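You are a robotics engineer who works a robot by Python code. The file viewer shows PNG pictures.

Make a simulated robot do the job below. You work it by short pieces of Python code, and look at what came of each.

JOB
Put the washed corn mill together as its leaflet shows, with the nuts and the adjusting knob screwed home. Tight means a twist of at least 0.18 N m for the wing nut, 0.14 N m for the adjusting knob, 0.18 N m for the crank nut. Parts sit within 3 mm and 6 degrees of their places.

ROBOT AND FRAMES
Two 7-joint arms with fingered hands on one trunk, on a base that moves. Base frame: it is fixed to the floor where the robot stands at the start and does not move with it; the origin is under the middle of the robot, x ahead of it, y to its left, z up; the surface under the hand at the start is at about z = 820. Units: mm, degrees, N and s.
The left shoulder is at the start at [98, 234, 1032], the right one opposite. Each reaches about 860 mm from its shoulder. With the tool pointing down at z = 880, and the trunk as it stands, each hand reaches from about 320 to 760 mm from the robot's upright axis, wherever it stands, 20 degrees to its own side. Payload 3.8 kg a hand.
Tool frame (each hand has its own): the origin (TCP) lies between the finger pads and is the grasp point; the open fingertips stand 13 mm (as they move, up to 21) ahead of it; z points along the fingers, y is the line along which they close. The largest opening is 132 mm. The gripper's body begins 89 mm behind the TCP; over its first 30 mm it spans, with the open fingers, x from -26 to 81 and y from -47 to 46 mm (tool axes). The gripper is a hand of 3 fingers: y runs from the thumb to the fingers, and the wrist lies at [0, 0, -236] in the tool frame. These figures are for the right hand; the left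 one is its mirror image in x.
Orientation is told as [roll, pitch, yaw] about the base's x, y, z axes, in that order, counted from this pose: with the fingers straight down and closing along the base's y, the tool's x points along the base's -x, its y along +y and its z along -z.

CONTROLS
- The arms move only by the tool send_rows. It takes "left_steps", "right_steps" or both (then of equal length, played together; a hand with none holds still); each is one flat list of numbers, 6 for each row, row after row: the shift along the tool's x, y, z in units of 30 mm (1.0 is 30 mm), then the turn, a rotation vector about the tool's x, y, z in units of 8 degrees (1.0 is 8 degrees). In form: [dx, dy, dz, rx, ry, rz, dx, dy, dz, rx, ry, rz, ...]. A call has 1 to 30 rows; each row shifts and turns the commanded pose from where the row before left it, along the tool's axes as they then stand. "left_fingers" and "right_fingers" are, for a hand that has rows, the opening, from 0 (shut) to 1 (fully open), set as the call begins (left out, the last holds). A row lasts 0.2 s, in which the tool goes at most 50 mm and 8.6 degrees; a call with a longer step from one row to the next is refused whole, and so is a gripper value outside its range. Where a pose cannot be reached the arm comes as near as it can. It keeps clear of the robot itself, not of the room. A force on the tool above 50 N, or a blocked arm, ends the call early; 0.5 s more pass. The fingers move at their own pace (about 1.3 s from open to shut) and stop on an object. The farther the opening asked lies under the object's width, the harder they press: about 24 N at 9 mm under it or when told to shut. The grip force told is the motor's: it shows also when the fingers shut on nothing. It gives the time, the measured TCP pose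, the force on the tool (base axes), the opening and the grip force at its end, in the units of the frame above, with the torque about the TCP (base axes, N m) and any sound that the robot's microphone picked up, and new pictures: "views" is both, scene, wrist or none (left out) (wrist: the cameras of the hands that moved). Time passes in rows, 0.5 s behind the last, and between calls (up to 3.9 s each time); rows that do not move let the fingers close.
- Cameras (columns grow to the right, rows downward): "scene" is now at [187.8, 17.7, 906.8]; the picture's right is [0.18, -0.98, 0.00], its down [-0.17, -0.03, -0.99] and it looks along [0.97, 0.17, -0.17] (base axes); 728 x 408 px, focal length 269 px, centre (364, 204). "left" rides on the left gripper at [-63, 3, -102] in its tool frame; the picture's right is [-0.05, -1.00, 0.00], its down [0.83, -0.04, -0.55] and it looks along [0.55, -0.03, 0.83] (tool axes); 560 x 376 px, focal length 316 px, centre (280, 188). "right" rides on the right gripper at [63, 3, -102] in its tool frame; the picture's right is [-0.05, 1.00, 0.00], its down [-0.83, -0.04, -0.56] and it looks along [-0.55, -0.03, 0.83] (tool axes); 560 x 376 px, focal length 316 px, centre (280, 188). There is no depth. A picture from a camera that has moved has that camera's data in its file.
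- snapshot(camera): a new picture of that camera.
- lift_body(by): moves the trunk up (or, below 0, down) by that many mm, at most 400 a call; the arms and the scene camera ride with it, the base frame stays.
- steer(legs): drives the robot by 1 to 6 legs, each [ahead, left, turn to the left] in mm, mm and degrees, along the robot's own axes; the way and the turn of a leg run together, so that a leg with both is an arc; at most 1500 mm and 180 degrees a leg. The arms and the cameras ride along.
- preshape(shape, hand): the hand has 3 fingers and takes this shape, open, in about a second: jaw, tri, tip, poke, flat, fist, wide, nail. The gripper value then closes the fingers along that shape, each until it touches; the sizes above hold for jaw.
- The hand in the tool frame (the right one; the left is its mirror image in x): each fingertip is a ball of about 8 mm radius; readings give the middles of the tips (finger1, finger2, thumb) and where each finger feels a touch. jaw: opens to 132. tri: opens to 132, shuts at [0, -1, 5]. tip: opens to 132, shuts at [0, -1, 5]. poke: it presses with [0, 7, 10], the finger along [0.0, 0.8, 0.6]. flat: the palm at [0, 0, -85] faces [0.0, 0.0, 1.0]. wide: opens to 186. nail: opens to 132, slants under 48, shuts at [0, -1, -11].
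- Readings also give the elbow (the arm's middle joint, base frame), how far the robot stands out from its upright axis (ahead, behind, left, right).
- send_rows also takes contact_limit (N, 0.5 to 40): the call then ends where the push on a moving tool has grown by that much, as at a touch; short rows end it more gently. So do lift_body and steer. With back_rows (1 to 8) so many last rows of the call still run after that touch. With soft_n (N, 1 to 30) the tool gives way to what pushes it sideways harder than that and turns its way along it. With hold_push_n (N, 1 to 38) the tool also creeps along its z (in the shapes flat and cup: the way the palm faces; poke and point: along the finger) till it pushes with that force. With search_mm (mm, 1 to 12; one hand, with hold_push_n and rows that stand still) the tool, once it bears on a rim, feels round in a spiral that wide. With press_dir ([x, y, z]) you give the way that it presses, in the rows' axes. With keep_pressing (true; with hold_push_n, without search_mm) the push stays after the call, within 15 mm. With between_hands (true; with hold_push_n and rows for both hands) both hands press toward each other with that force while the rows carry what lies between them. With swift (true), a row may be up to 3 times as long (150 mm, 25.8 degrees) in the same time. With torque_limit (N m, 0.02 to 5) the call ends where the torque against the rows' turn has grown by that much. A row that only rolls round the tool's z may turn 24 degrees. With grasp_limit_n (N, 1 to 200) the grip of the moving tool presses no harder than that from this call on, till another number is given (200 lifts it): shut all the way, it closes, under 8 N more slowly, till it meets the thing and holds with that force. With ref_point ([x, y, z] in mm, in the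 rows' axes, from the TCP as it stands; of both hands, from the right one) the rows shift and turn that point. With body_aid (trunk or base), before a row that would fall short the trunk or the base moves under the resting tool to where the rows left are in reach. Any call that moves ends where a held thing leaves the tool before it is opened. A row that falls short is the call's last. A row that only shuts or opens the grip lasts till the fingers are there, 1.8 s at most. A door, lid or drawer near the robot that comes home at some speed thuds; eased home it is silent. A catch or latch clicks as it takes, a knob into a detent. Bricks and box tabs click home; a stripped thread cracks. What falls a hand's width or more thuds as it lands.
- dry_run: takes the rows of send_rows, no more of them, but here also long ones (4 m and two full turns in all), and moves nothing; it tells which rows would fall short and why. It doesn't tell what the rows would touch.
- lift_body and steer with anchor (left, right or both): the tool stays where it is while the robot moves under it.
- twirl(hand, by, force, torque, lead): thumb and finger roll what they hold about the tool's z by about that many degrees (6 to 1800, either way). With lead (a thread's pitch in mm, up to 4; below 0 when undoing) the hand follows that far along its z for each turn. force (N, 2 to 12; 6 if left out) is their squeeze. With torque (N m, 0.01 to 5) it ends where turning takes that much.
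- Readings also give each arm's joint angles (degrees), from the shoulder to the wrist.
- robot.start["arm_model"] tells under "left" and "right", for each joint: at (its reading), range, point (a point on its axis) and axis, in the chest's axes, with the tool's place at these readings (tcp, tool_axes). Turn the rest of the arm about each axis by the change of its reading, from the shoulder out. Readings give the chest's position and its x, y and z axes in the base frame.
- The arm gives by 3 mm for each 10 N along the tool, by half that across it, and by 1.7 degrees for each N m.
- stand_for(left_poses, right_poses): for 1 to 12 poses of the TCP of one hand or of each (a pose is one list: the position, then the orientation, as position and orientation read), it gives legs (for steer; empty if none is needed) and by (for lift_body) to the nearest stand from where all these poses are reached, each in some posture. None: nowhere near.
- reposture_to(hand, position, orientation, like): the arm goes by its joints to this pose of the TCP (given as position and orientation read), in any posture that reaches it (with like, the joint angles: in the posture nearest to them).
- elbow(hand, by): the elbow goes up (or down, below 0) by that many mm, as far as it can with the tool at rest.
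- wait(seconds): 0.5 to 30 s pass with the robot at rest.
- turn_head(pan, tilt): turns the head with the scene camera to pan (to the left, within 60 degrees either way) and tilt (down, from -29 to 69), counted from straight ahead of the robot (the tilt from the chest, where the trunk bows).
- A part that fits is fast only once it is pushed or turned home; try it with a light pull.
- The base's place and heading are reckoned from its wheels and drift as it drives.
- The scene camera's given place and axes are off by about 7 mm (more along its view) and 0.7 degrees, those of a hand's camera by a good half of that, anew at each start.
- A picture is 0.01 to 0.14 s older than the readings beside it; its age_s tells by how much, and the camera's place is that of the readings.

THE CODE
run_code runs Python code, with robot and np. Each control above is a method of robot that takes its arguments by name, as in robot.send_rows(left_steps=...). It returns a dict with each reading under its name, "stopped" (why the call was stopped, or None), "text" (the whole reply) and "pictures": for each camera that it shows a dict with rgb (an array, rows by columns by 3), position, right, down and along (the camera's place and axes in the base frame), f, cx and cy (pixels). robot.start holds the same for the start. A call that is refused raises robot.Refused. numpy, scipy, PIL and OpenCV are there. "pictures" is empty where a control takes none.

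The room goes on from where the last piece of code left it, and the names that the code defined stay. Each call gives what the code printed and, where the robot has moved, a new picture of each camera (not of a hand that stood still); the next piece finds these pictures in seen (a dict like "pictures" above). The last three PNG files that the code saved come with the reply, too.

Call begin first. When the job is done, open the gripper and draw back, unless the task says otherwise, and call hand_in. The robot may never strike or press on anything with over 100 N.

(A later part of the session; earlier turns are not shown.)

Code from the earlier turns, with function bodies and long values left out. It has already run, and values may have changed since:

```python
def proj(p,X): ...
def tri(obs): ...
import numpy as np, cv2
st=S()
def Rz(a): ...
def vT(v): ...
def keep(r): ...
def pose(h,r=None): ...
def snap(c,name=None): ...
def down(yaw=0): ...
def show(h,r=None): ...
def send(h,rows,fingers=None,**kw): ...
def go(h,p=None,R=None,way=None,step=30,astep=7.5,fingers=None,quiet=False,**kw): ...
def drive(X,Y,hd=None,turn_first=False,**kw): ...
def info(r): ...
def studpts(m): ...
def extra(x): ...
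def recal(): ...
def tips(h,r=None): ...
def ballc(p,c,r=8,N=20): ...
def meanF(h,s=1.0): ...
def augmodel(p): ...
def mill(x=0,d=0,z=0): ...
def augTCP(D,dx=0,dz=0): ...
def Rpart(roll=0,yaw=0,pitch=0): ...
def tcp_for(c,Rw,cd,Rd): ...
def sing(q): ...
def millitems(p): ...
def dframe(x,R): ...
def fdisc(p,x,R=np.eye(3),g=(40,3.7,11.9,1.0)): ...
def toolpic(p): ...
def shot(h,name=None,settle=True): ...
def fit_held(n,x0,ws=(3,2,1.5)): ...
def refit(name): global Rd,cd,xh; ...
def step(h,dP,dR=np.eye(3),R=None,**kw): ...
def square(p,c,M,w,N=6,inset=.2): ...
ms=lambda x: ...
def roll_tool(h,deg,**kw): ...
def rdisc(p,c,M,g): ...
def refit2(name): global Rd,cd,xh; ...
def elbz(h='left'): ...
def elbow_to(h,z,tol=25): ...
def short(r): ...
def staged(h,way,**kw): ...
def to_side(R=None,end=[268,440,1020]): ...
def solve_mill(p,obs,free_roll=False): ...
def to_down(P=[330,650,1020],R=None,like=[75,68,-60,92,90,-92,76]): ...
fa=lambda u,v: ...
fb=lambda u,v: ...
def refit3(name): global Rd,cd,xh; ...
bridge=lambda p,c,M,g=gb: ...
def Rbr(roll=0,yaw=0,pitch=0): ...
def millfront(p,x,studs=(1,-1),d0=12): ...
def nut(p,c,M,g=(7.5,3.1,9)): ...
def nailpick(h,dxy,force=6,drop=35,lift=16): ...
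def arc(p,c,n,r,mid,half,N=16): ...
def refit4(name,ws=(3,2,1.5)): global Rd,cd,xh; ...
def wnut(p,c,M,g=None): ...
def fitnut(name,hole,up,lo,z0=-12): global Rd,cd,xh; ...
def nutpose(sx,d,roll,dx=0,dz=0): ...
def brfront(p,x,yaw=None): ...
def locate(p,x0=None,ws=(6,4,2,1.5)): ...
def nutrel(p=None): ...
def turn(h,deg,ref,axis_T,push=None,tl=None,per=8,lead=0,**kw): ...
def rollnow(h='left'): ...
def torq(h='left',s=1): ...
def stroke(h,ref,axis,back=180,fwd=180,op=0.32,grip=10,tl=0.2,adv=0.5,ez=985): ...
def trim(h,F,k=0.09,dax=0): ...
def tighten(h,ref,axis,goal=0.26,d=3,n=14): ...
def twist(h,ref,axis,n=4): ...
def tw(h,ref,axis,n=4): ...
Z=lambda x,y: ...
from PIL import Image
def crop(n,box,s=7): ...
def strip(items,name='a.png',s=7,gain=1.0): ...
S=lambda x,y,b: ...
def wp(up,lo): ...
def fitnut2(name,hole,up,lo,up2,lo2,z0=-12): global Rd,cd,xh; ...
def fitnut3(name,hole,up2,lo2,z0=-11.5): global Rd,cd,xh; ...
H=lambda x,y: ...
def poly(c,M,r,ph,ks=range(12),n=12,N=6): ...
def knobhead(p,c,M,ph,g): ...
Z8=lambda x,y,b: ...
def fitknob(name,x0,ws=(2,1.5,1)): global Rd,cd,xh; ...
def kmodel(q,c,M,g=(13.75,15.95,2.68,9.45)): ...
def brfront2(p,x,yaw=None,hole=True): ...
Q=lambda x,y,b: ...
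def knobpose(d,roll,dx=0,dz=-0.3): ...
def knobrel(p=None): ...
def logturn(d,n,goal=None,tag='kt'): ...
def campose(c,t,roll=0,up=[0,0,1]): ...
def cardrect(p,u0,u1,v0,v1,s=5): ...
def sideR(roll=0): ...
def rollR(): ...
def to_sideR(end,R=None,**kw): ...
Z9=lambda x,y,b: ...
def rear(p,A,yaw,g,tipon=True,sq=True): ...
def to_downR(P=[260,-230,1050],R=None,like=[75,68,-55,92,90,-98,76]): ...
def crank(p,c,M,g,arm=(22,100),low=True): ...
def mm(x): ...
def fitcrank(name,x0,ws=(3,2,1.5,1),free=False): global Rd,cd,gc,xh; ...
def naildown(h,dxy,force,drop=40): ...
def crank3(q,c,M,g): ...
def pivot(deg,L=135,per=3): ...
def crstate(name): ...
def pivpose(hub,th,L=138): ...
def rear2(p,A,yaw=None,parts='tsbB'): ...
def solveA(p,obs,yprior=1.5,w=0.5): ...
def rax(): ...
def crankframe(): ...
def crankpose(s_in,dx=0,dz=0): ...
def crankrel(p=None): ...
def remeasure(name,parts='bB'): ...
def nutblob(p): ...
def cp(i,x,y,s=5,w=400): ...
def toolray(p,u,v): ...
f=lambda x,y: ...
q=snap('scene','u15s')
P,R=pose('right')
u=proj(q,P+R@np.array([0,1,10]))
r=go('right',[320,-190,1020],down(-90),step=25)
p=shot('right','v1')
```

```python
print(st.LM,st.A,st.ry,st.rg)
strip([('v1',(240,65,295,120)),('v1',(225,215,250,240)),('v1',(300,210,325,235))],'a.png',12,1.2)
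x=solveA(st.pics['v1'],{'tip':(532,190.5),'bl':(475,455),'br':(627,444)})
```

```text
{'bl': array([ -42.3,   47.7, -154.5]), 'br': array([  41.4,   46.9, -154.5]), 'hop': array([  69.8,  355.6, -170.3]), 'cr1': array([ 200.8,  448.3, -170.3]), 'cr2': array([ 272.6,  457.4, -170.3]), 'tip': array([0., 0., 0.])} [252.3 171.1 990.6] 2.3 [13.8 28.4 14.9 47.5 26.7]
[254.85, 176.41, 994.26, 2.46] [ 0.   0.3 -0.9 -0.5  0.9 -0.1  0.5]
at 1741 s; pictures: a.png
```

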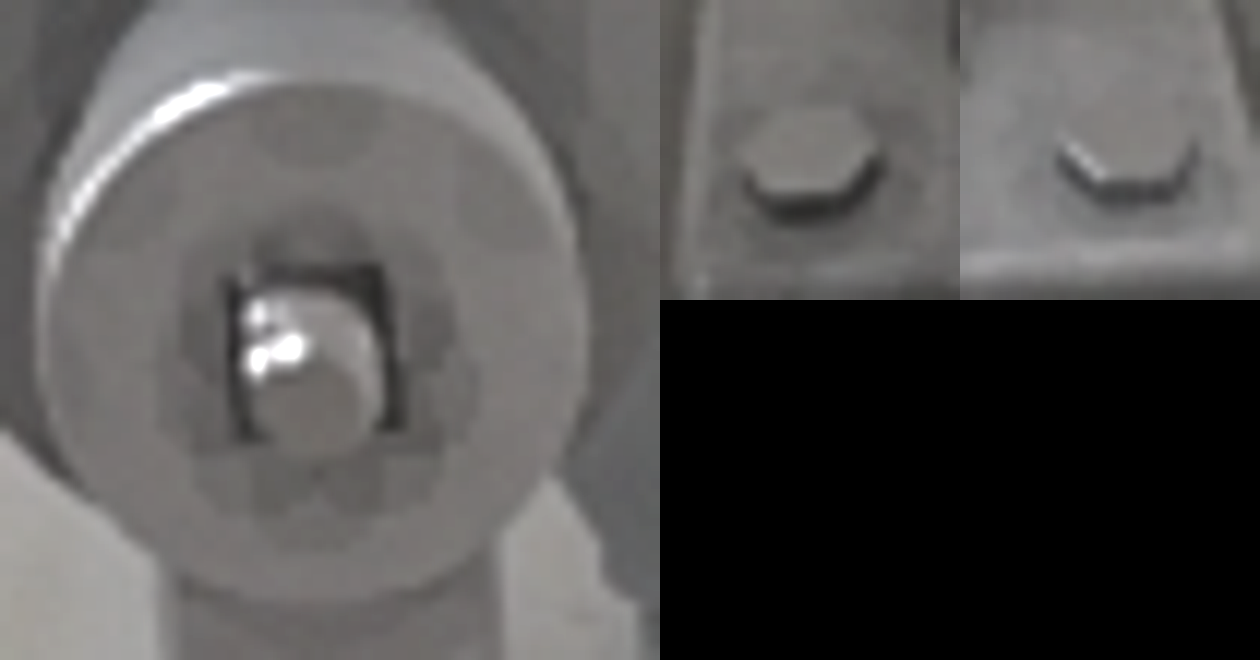

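```python
x=solveA(st.pics['v1'],{'tip':(532.5,197.5),'bl':(475.3,455),'br':(627.7,444)})
st.A=x[:3].copy();st.ry=x[3]
Rn=Rz(st.ry)@sideR(0)
r=go('right',st.A-55*rax()+np.array([0,0,-4]),Rn,step=10);info(r)
if elbz('right')<960: 
    r=keep(robot.elbow(hand='right',by=25.));show('right')
p=shot('right','v2');Image.fromarray(p['rgb']).resize((1120,752),Image.LANCZOS).save('a.png')
```

```text
[254.71, 180.07, 990.84, 2.3] [ 0.1  0.1 -0.3 -0.4  0.2  0.3  0.4]
right t=1742.9 p=[255.6 126.9 987.3] z=[-0.047, 0.999, -0.006] y=[0.999, 0.047, 0.003] F=[ 0.   0.  -0.1] M=[0.02, -0.04, 0.03] w=19.5 g=14.1 elb=[ 129. -372.  940.] q=[37.3, 22.7, -17.1, 81.9, 95.3, -30.6, 28.9] 
    right_touch [[8.1, 13.5, 5.1], [-8.0, 15.1, 4.9], [-0.8, -11.3, 3.7]]
  > right joints allow a turn about the tool's z of: [180.0, -200.0]
right t=1743.9 p=[255.5 126.8 987.6] z=[-0.045, 0.999, -0.007] y=[0.999, 0.045, 0.005] F=[ 0.2 -0.7 -0.7] M=[0.01, 0.01, -0.01] w=19.6 g=13.7 elb=[ 158. -387.  963.] q=[40.0, 29.9, -27.2, 82.0, 107.6, -22.3, 25.1] 
    right_touch [[8.4, 13.5, 5.2], [-8.1, 13.5, 5.1], [-0.4, -11.9, 3.7]]
at 1744 s; pictures: scene, right, a.png
```

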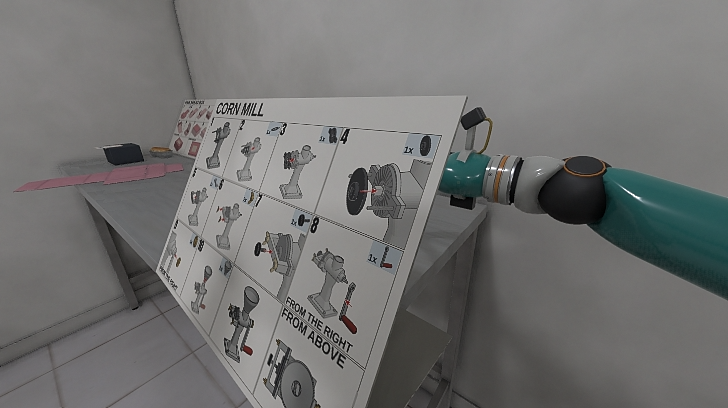

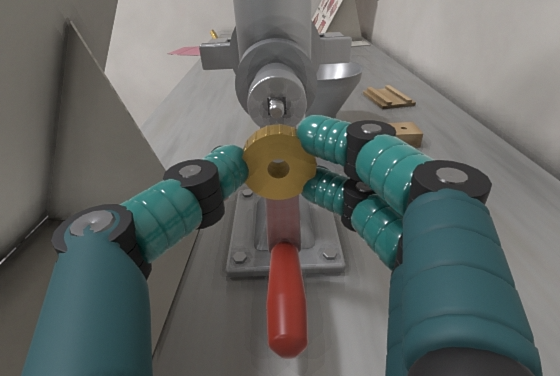

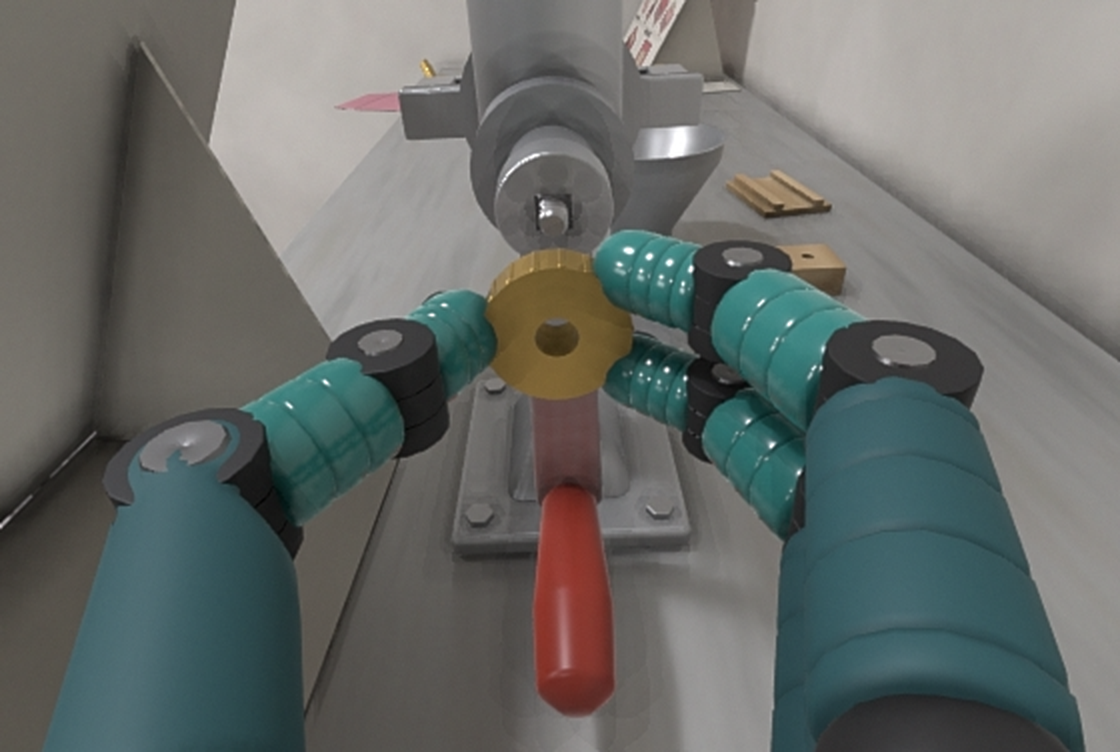

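```python
p=st.pics['v2']
strip([('v2',(255,85,300,130)),('v2',(236,120,321,205)),('v2',(228,245,252,269)),('v2',(318,242,342,266))],'a.png',8,1.25)
r=go('right',st.A-55*rax(),Rz(st.ry)@sideR(-90),step=10);info(r);print(rollR())
p=shot('right','v3');Image.fromarray(p['rgb']).resize((1120,752),Image.LANCZOS).save('b.png')
```

```text
right t=1747.1 p=[258.1 125.3 991.6] z=[-0.045, 0.999, 0.007] y=[-0.003, -0.007, 1.0] F=[-0.7  0.5 -0.5] M=[-0.03, 0.02, -0.04] w=19.6 g=14.2 elb=[ 131. -374.  939.] q=[37.3, 22.9, -17.1, 81.8, 96.8, -30.3, -62.4] 
    right_touch [[7.7, 13.4, 4.5], [-8.4, 13.6, 4.9], [0.0, -11.8, 4.5]]
  > right joints allow a turn about the tool's z of: [270.0, -110.0]
-90.18875324718223
at 1748 s; pictures: scene, right, a.png, b.png
```

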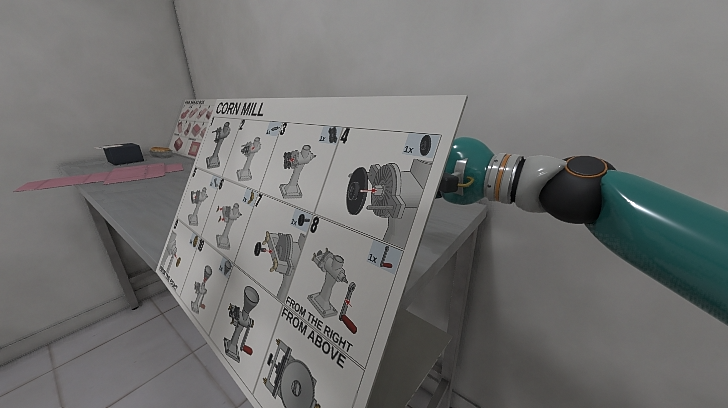

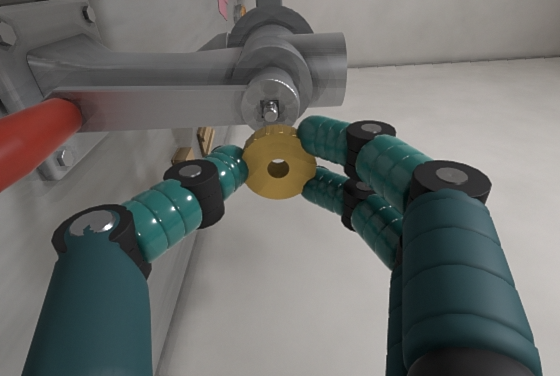

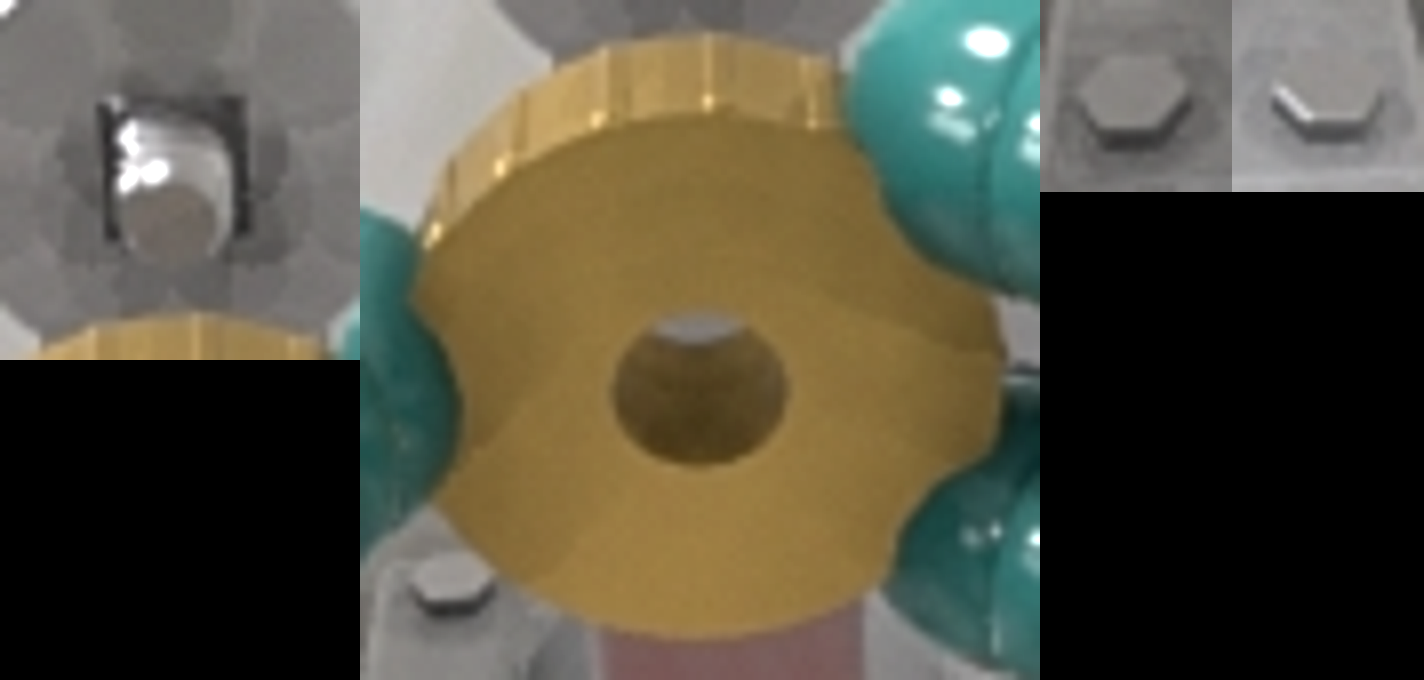

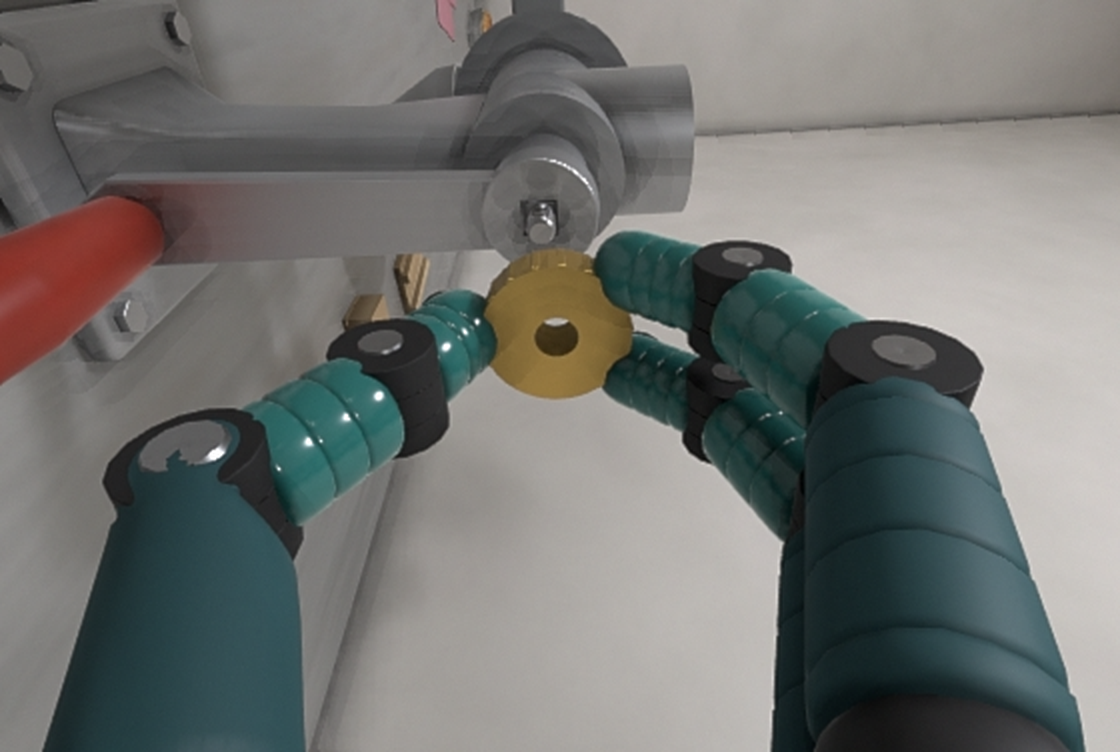

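```python
p2,p3=st.pics['v2'],st.pics['v3']
o,d=toolray(p3,278.1,168.0);st.nutc=o+d*(3.0-o[2])/d[2];print('nut top centre (tool)',st.nutc)
strip([('v3',(236,72,306,132)),('v2',(242,70,312,130))],'a.png',11,1.25)
print(p2['tool'][0],p3['tool'][0])
print(solveA(p2,{'tip':(553,226),'bl':(479.5,513),'br':(658.5,507)}))
```

```text
nut top centre (tool) [0.1 2.8 3. ]
[254.7 126.7 987.8] [257.5 125.6 990.8]
[253.81, 180.89, 991.57, 2.77] [-0.   0.2 -0.5 -0.4  0.5  0.1  0.6]
[253.8 180.9 991.6   2.8]
at 1748 s; pictures: a.png
```

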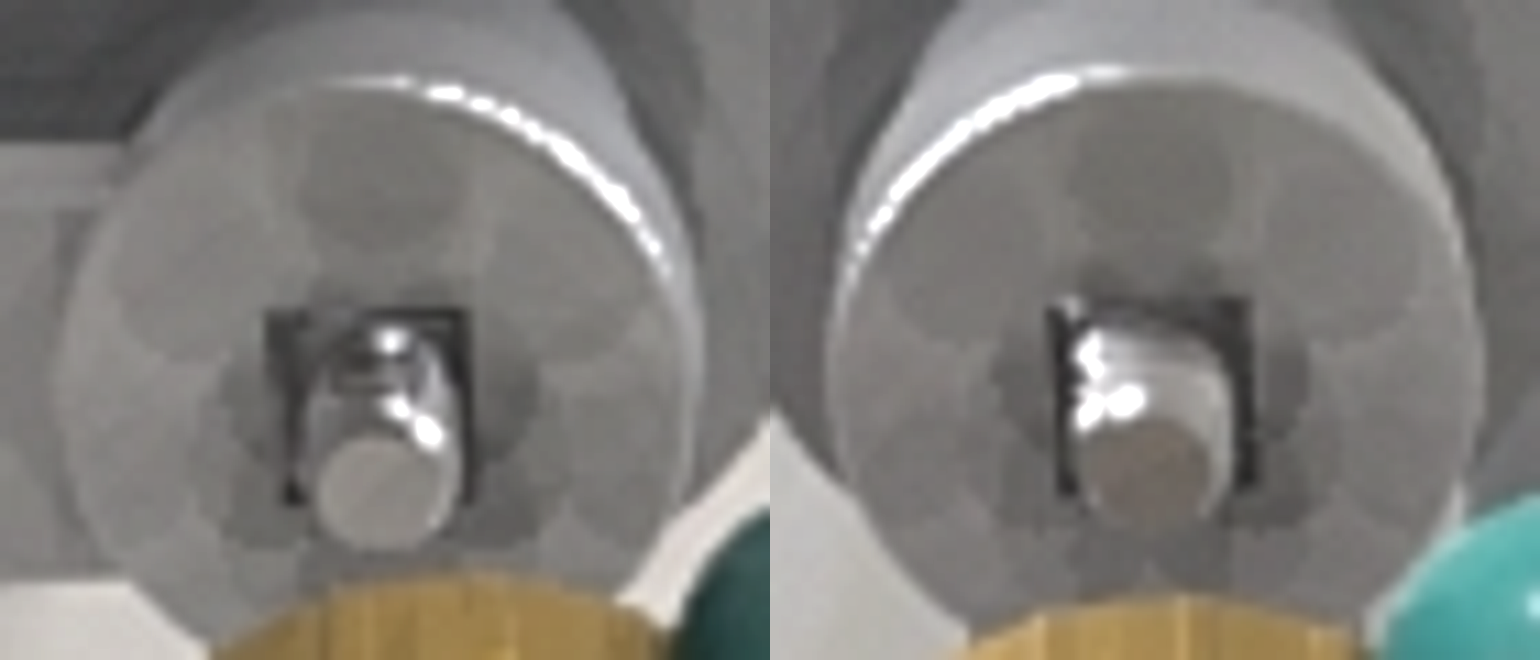

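```python
A,res=tri([(p2,276.0,112.5),(p3,269.9,116.3)]);print(A,res)
for p,u in ((p2,(276.0,112.5)),(p3,(269.9,116.3))):
    o,d=toolray(p,*u);P,R=p['tool']
    for dz in (53,54,55,56,57): 
        t=o+d*(dz-o[2])/d[2];print(dz,t,P+R@t)
print(solveA(p3,{'tip':(540.8,233.6),'bl':(12,68),'br':(130,316)}))
```

```text
[253.9 183.8 990.1] [array([0.8, 1. ]), array([ 0.9, -0.9])]
53 [ 4.9  1.4 53. ] [253.8 179.7 992.3]
54 [ 4.5  1.4 54. ] [253.7 180.7 991.9]
55 [ 4.1  1.4 55. ] [253.6 181.7 991.5]
56 [ 3.8  1.3 56. ] [253.6 182.7 991.1]
57 [ 3.4  1.3 57. ] [253.5 183.7 990.7]
53 [ 2.5 -1.4 53. ] [252.6 178.4 989.8]
54 [ 2.1 -1.4 54. ] [253.  179.4 989.7]
55 [ 1.8 -1.5 55. ] [253.3 180.5 989.7]
56 [ 1.4 -1.5 56. ] [253.6 181.5 989.6]
57 [ 1.  -1.6 57. ] [254.  182.5 989.6]
[253.74, 180.13, 989.58, 1.81] [-0.4  0.8  0.7 -1.4 -0.3  0.6  0.2]
[253.7 180.1 989.6   1.8]
at 1748 s; pictures: none, as the robot has not moved
```

```python
P,R=p3['tool'];st.A=P+R@np.array([1.5,-1.5,55.8]);st.ry=2.3;print(st.A)
st.nref=np.array([0.1,2.8,16.5])
Rn=Rz(st.ry)@sideR(-90)
tgt=st.A-28*rax()-Rn@st.nref
Pm=pose('right')[0]
r=go('right',Pm+(tgt-P),Rn,step=5);info(r)
p=shot('right','v4');strip([('v4',(226,72,326,205))],'a.png',8,1.25);print(p['tool'][0],tgt,p['tool'][1].T@(st.A-p['tool'][0]),proj(p,st.A))
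```

```text
[253.5 181.3 989.7]
right t=1748.4 p=[255.3 135.7 987.3] z=[-0.037, 0.999, 0.005] y=[0.007, -0.005, 1.0] F=[ 0.8 -0.1 -1.3] M=[-0.02, 0.02, 0.01] w=19.6 g=14.2 elb=[ 130. -361.  941.] q=[38.3, 21.7, -17.8, 80.2, 95.9, -29.3, -62.0] 
    right_touch [[7.9, 14.1, 4.6], [-7.3, 14.0, 5.6], [0.6, -11.7, 3.9]]
  > right joints allow a turn about the tool's z of: [270.0, -110.0]
[255.4 135.9 986.7] [255.4 136.8 986.9] [ 0.2  2.8 45.4] [277.7 125.7]
at 1749 s; pictures: scene, right, a.png
```

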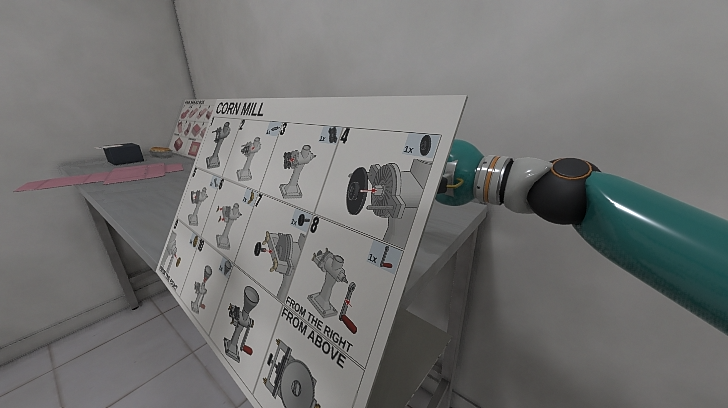

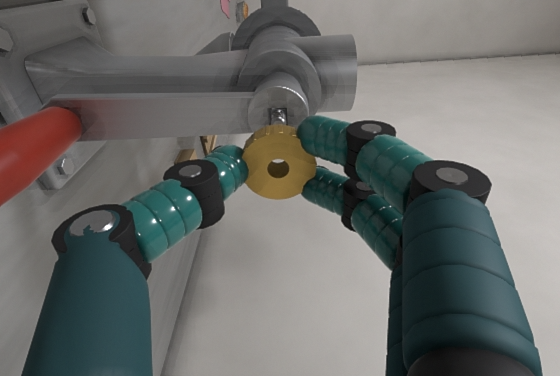

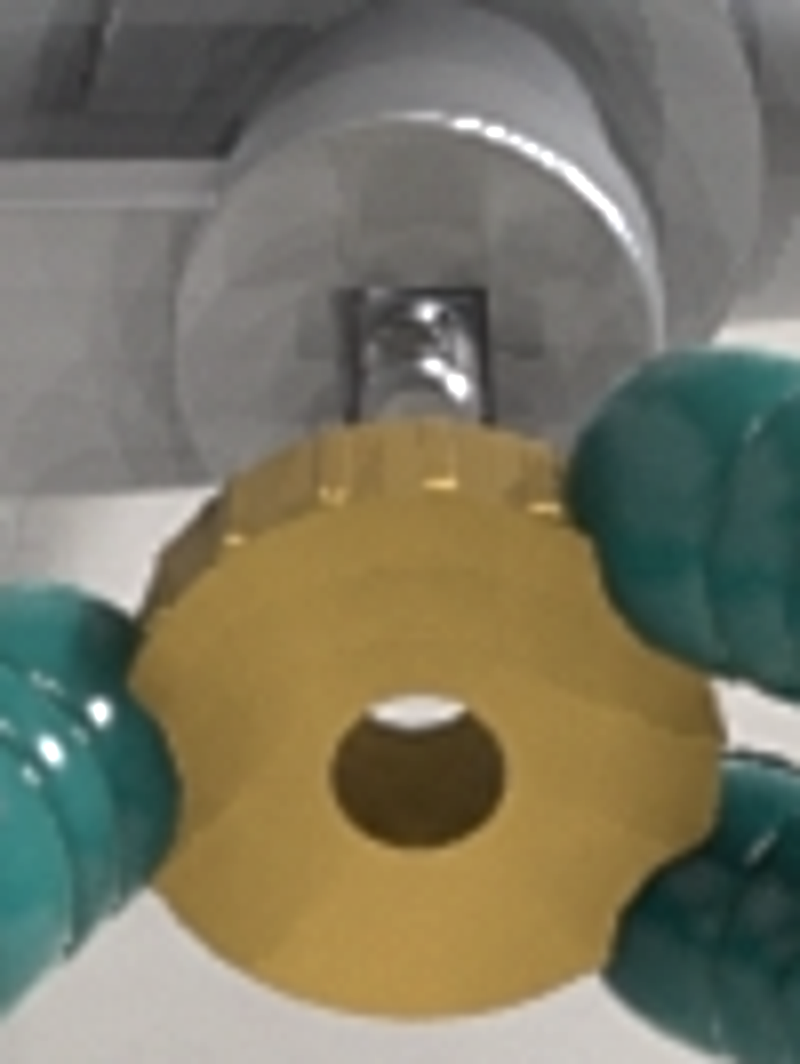

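```python
def nuts():
    P,R=pose('right');d=Rz(st.ry).T@(P+R@st.nref-st.A);return d.round(1)
r=step('right',22*rax(),step=4,quiet=True);print(nuts())
p=shot('right','v5')
r=step('right',14*rax(),step=1,contact_limit=2.5);print(nuts(),r['stopped'])
print(meanF('right',0.8),nuts())
p=shot('right','v6');strip([('v5',(226,72,326,205)),('v6',(226,72,326,205))],'a.png',7,1.25)
```

```text
[ 1.2 -5.6 -0.6]
right t=1754.1 p=[254.1 172.3 987. ] z=[-0.037, 0.999, 0.003] y=[0.007, -0.003, 1.0] F=[ 0.6 -0.1 -0.3] M=[0.01, 0.01, -0.02] w=19.5 g=13.6 elb=[ 128. -330.  954.] q=[42.9, 17.4, -17.7, 72.8, 96.4, -29.1, -65.4] 
    right_touch [[8.9, 14.2, 5.0], [-8.1, 13.9, 6.2], [0.6, -12.0, 4.6]]
[0.2 7.5 0.2] None
(array([1.5, 0.8, 0.5]), array([-0., -0.,  0.])) [0.1 7.5 0.2]
at 1755 s; pictures: scene, right, a.png
```

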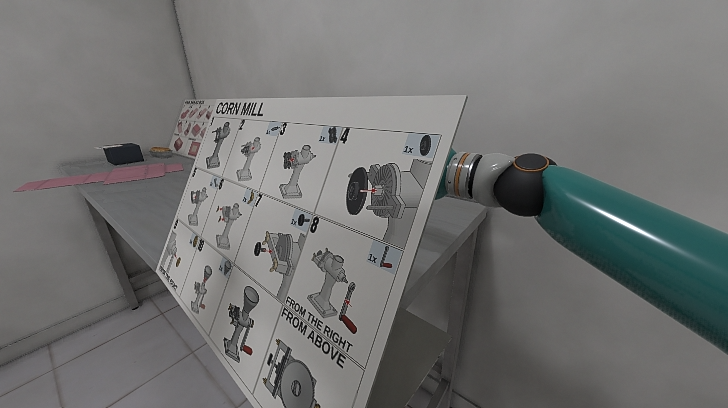

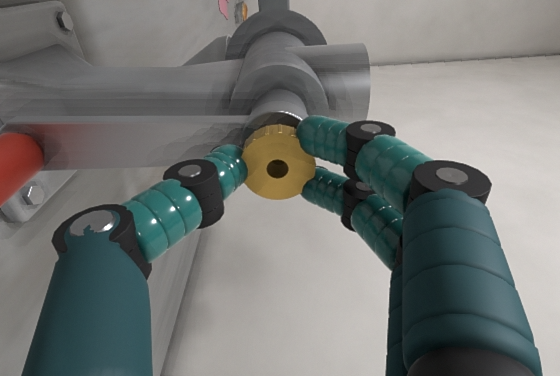

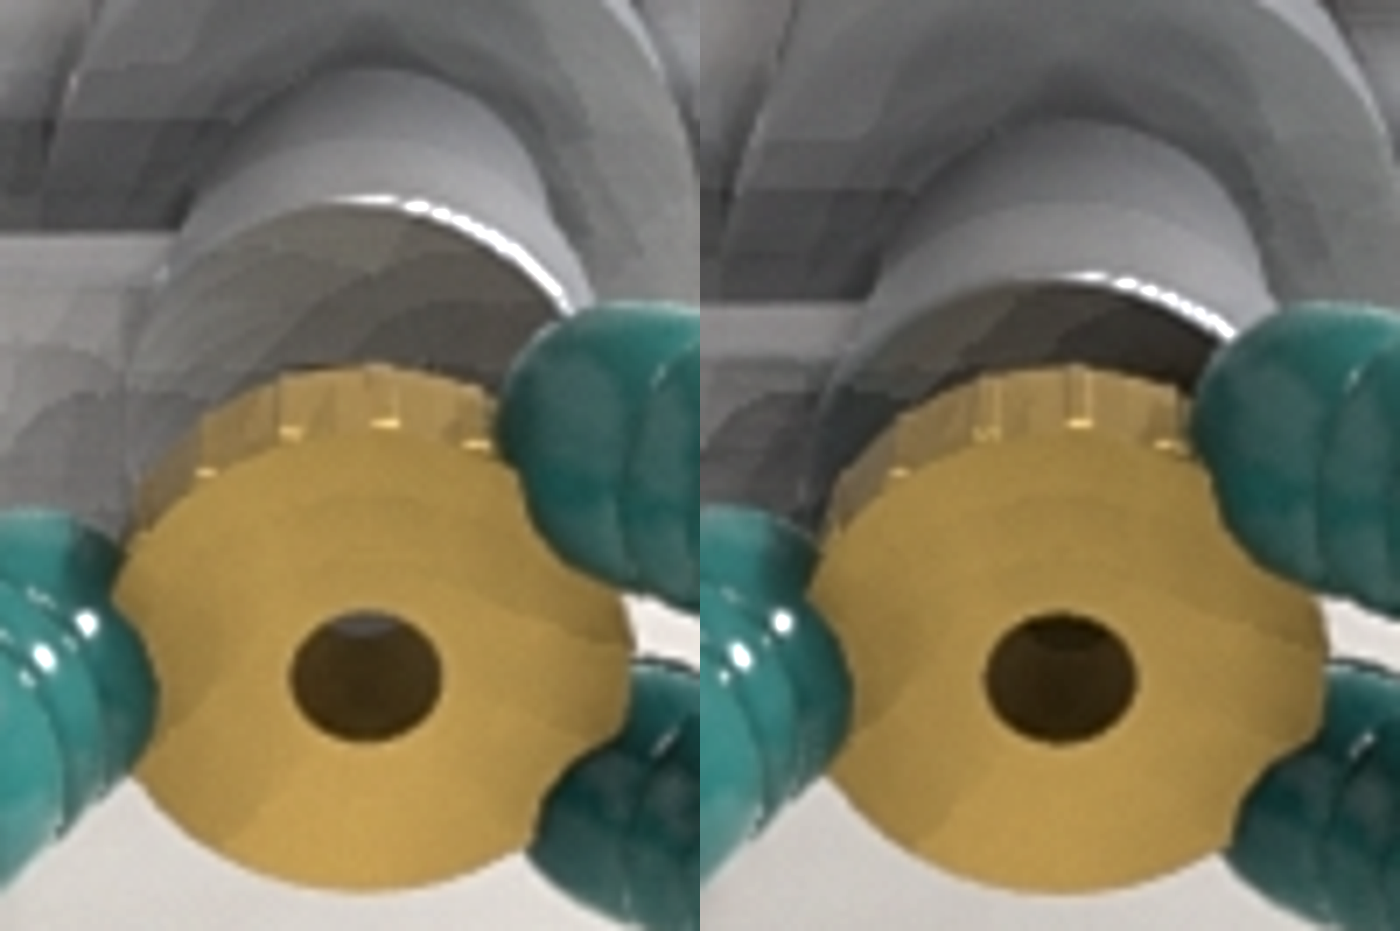

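```python
r=send('right',[[0]*6]*8,hold_push_n=3,press_dir=[float(v) for v in pose('right')[1].T@rax()]);show('right');print(nuts(),r['stopped'])
print(meanF('right',0.8),nuts())
p=shot('right','v7');strip([('v6',(226,72,326,205)),('v7',(226,72,326,205))],'a.png',7,1.25)
```

```text
right t=1757.2 p=[253.3 175.  987.8] z=[-0.037, 0.999, 0.003] y=[0.007, -0.003, 1.0] F=[ 2.  -2.1  1.7] M=[0.01, 0.05, 0.03] w=19.5 g=13.6 elb=[ 124. -324.  952.] q=[43.5, 17.0, -17.6, 71.9, 96.5, -29.1, -65.8] 
    right_touch [[8.1, 14.2, 5.4], [-8.3, 14.3, 5.1], [0.3, -11.7, 3.5]]
[-0.5 10.2  1. ] None
(array([ 1.5, -3.1,  1. ]), array([ 0., -0., -0.])) [-0.4 10.3  1.1]
at 1759 s; pictures: scene, right, a.png
```

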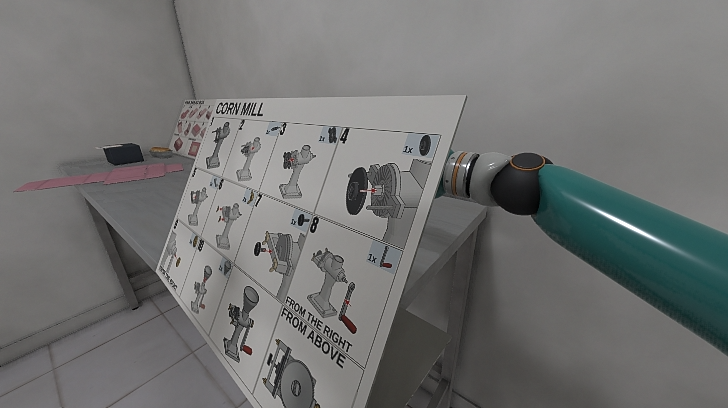

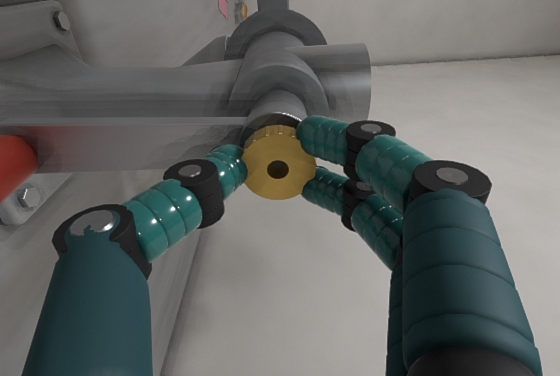

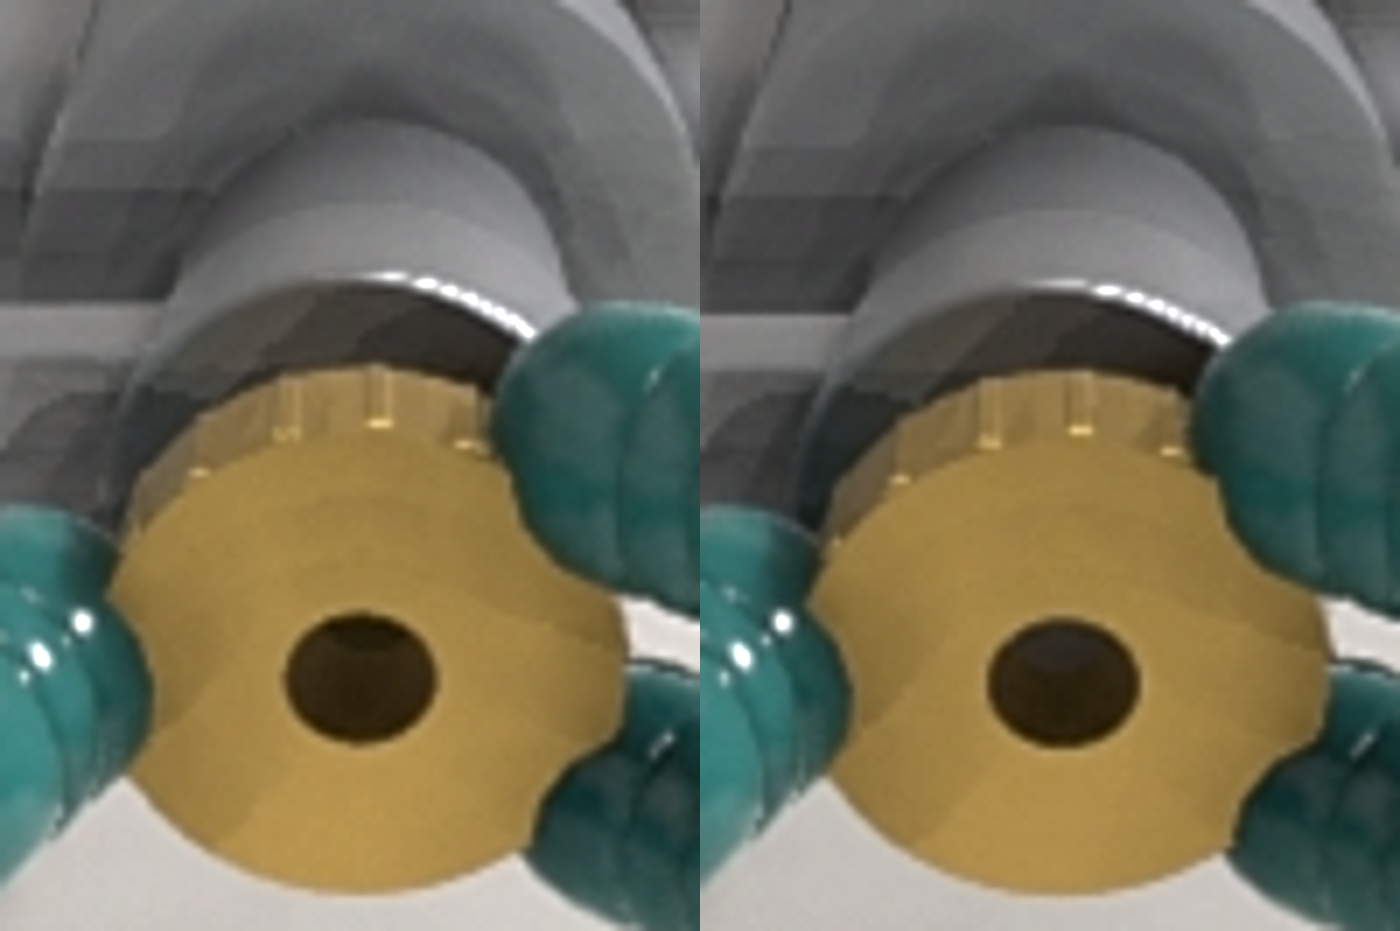

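```python
st.nax=np.array([0.1,2.7,9.0])
r=turn('right',190,st.nax,rax(),push=3,tl=0.14);show('right');info(r);print(rollR(),nuts(),r['stopped'])
print(meanF('right',0.8),nuts())
p=shot('right','v8');Image.fromarray(p['rgb']).resize((1120,752),Image.LANCZOS).save('a.png')
```

```text
right t=1763.8 p=[255.5 175.9 992.1] z=[-0.046, 0.999, -0.005] y=[-0.18, -0.013, -0.984] F=[ 2.  -1.5 -0.9] M=[-0.02, -0.04, 0.0] w=19.5 g=13.9 elb=[ 165. -342.  987.] q=[48.2, 26.6, -32.7, 72.2, 116.2, -19.4, 118.5] 
    right_touch [[8.1, 13.8, 5.0], [-7.7, 14.1, 4.8], [0.0, -12.1, 4.4]]
  > right joints allow a turn about the tool's z of: [80.0, -290.0]
100.38779424442508 [ 1.2 11.  -0.4] None
(array([ 2.1, -2.2, -1. ]), array([-0., -0.,  0.])) [ 1.2 11.  -0.4]
at 1765 s; pictures: scene, right, a.png
```

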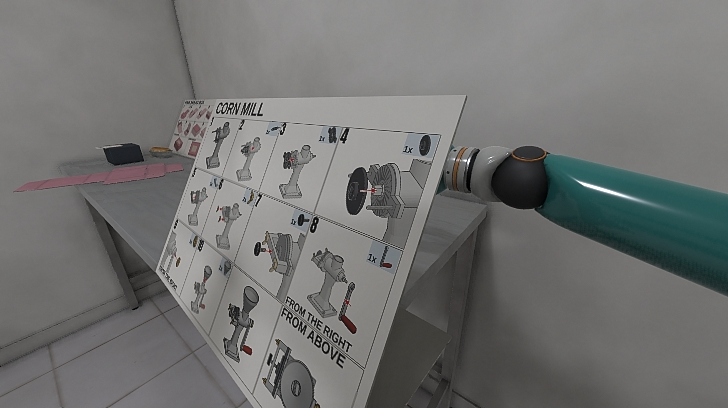

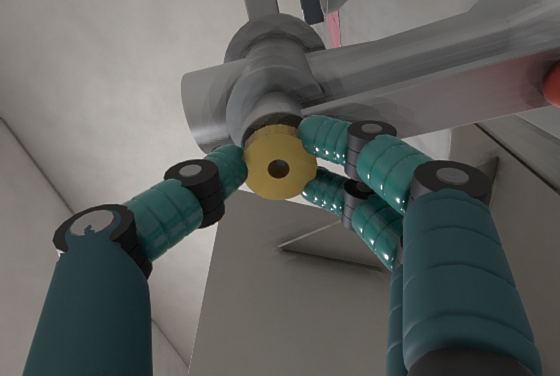

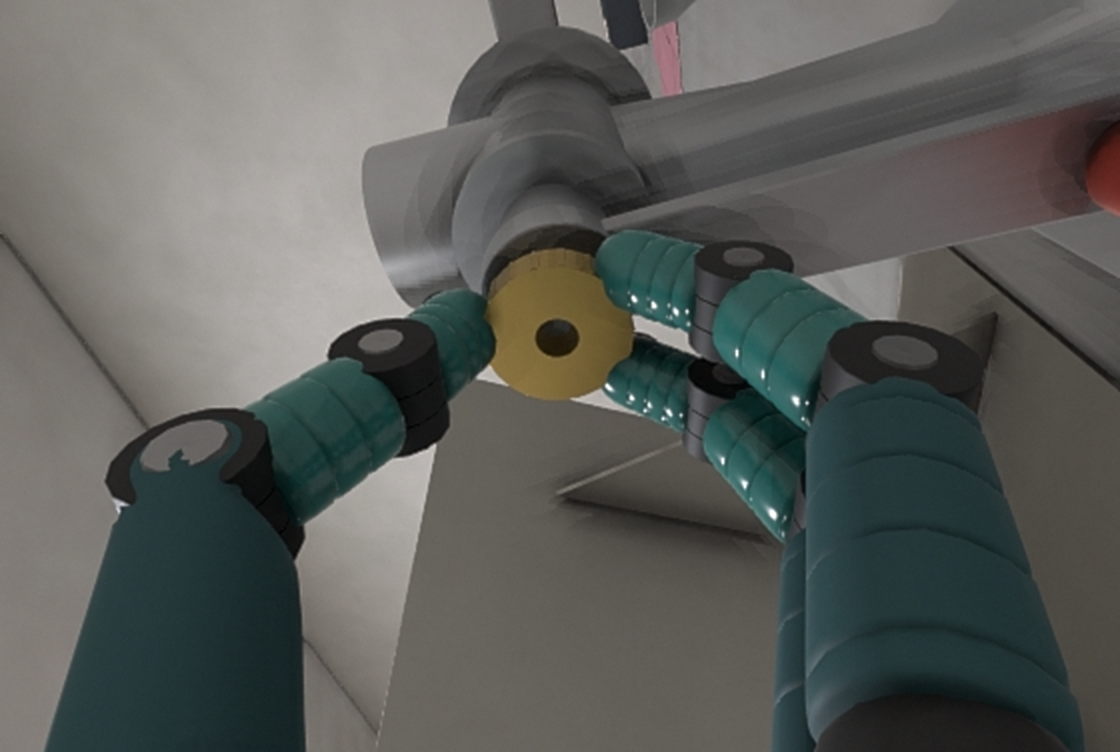

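```python
r=step('right',[0.4,0,-0.1]-1.2*rax(),quiet=True);print(meanF('right',0.6),nuts())
tot=0
for i in range(3):
    r=step('right',-1.0*rax(),quiet=True);F,M=meanF('right',0.6);tot+=1;print(F,nuts())
    if F@rax()>3.5: break
p=shot('right','v9');strip([('v8',(226,92,326,205)),('v9',(226,92,326,205))],'a.png',7,1.25)
r=step('right',tot*rax(),quiet=True);print(meanF('right',0.6),nuts())
```

```text
(array([ 1.5, -2.2,  0.5]), array([-0., -0.,  0.])) [ 1.2 10.9 -0.5]
[2.1 1.1 0.6] [ 1.2 10.6 -0.5]
[2.6 1.8 1. ] [ 1.2 10.5 -0.4]
[ 3.8  3.2 -0.3] [ 1.5 10.4 -0.6]
(array([ 2.6, -1.1,  0. ]), array([-0.1, -0. ,  0. ])) [ 1.6 10.9 -0.6]
at 1771 s; pictures: scene, left, a.png
```

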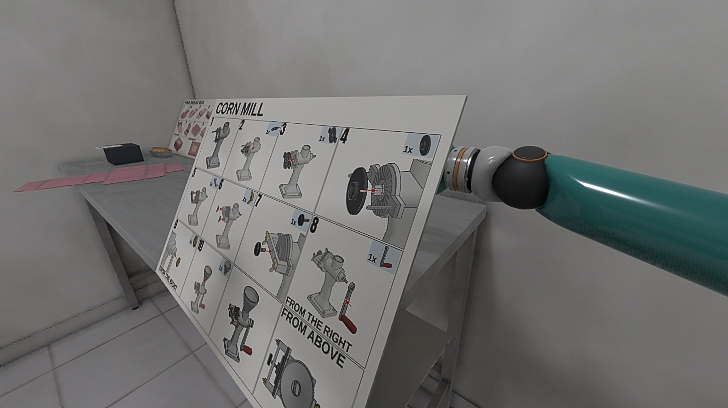

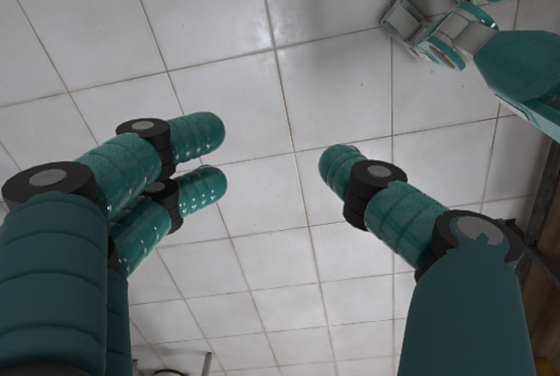

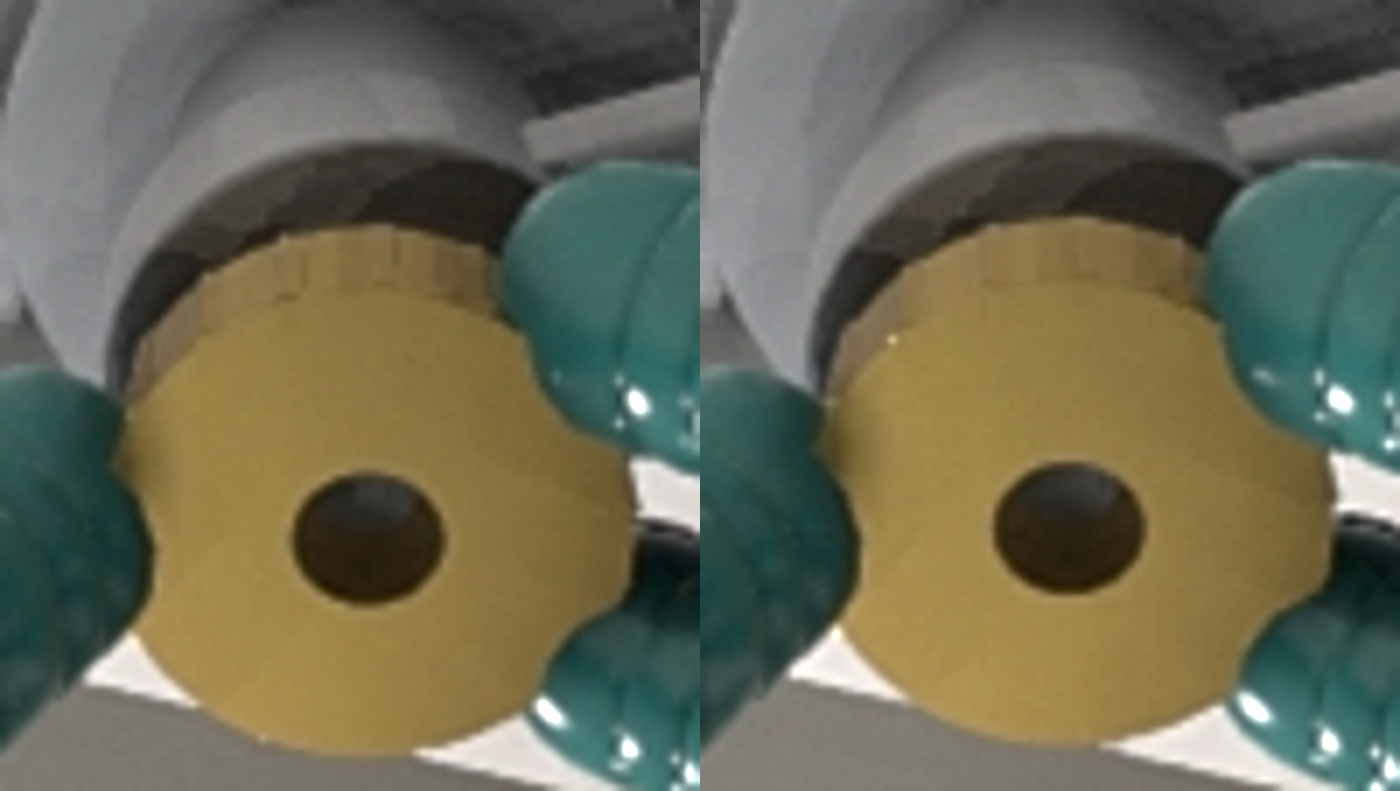

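```python
def trimR(F,k=0.12,dax=0):
    a=rax();Fl=F-a*(F@a);return step('right',np.clip(Fl*k,-1,1)+dax*a,quiet=True)
def strokeR(back=None,fwd=185,op=0.31,grip=15,tl=0.13,adv=0.55):
    h='right';a=rax()
    if back is None: back=rollR()+90
    r=send(h,[[0]*6],fingers=op)
    r=turn(h,-back,st.nax,a)
    if short(r): print('back short');show(h);info(r);return r,None
    r=send(h,[[0]*6]*3,fingers=0,grasp_limit_n=grip);w=r[h+'_gripper_width'];F0=vT(r[h+'_force']);t=r.get(h+'_touch')
    r=turn(h,fwd,st.nax,a,tl=tl,lead=adv*2)
    F,M=meanF(h,.8);print(f'w={w} roll={rollR():.0f} nut={nuts()} F0={F0} F={F} M={M@a:.3f} elb={elbz(h):.0f} stop={bool(r["stopped"])} touch={t}')
    if short(r): info(r)
    return r,F
F,M=meanF('right',0.6);trimR(F,k=0.25);print(meanF('right',0.6))
for i in range(2):
    r,F=strokeR();p=shot('right',f'x{i}')
    if short(r): break
    trimR(F)
strip([('x0',(226,92,326,205)),('x1',(226,92,326,205))],'a.png',7,1.25)
```

```text
(array([ 2.2, -1.5,  1.5]), array([-0.1, -0. ,  0. ]))
w=21.4 roll=95 nut=[ 1.3 11.6 -0.4] F0=[-0.2  1.5  1.7] F=[1.7 3.2 1.7] M=-0.066 elb=982 stop=False touch=[[8.0, 14.2, 5.0], [-8.0, 16.6, 5.2], [-1.1, -11.4, 4.2]]
w=22.1 roll=95 nut=[ 1.8 13.  -1.3] F0=[-0.5  1.3  1.5] F=[0.1 0.9 0.1] M=-0.031 elb=981 stop=False touch=[[7.5, 14.2, 5.1], [-9.6, 14.6, 5.8], [-1.1, -12.4, 4.2]]
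at 1802 s; pictures: scene, right, a.png
```

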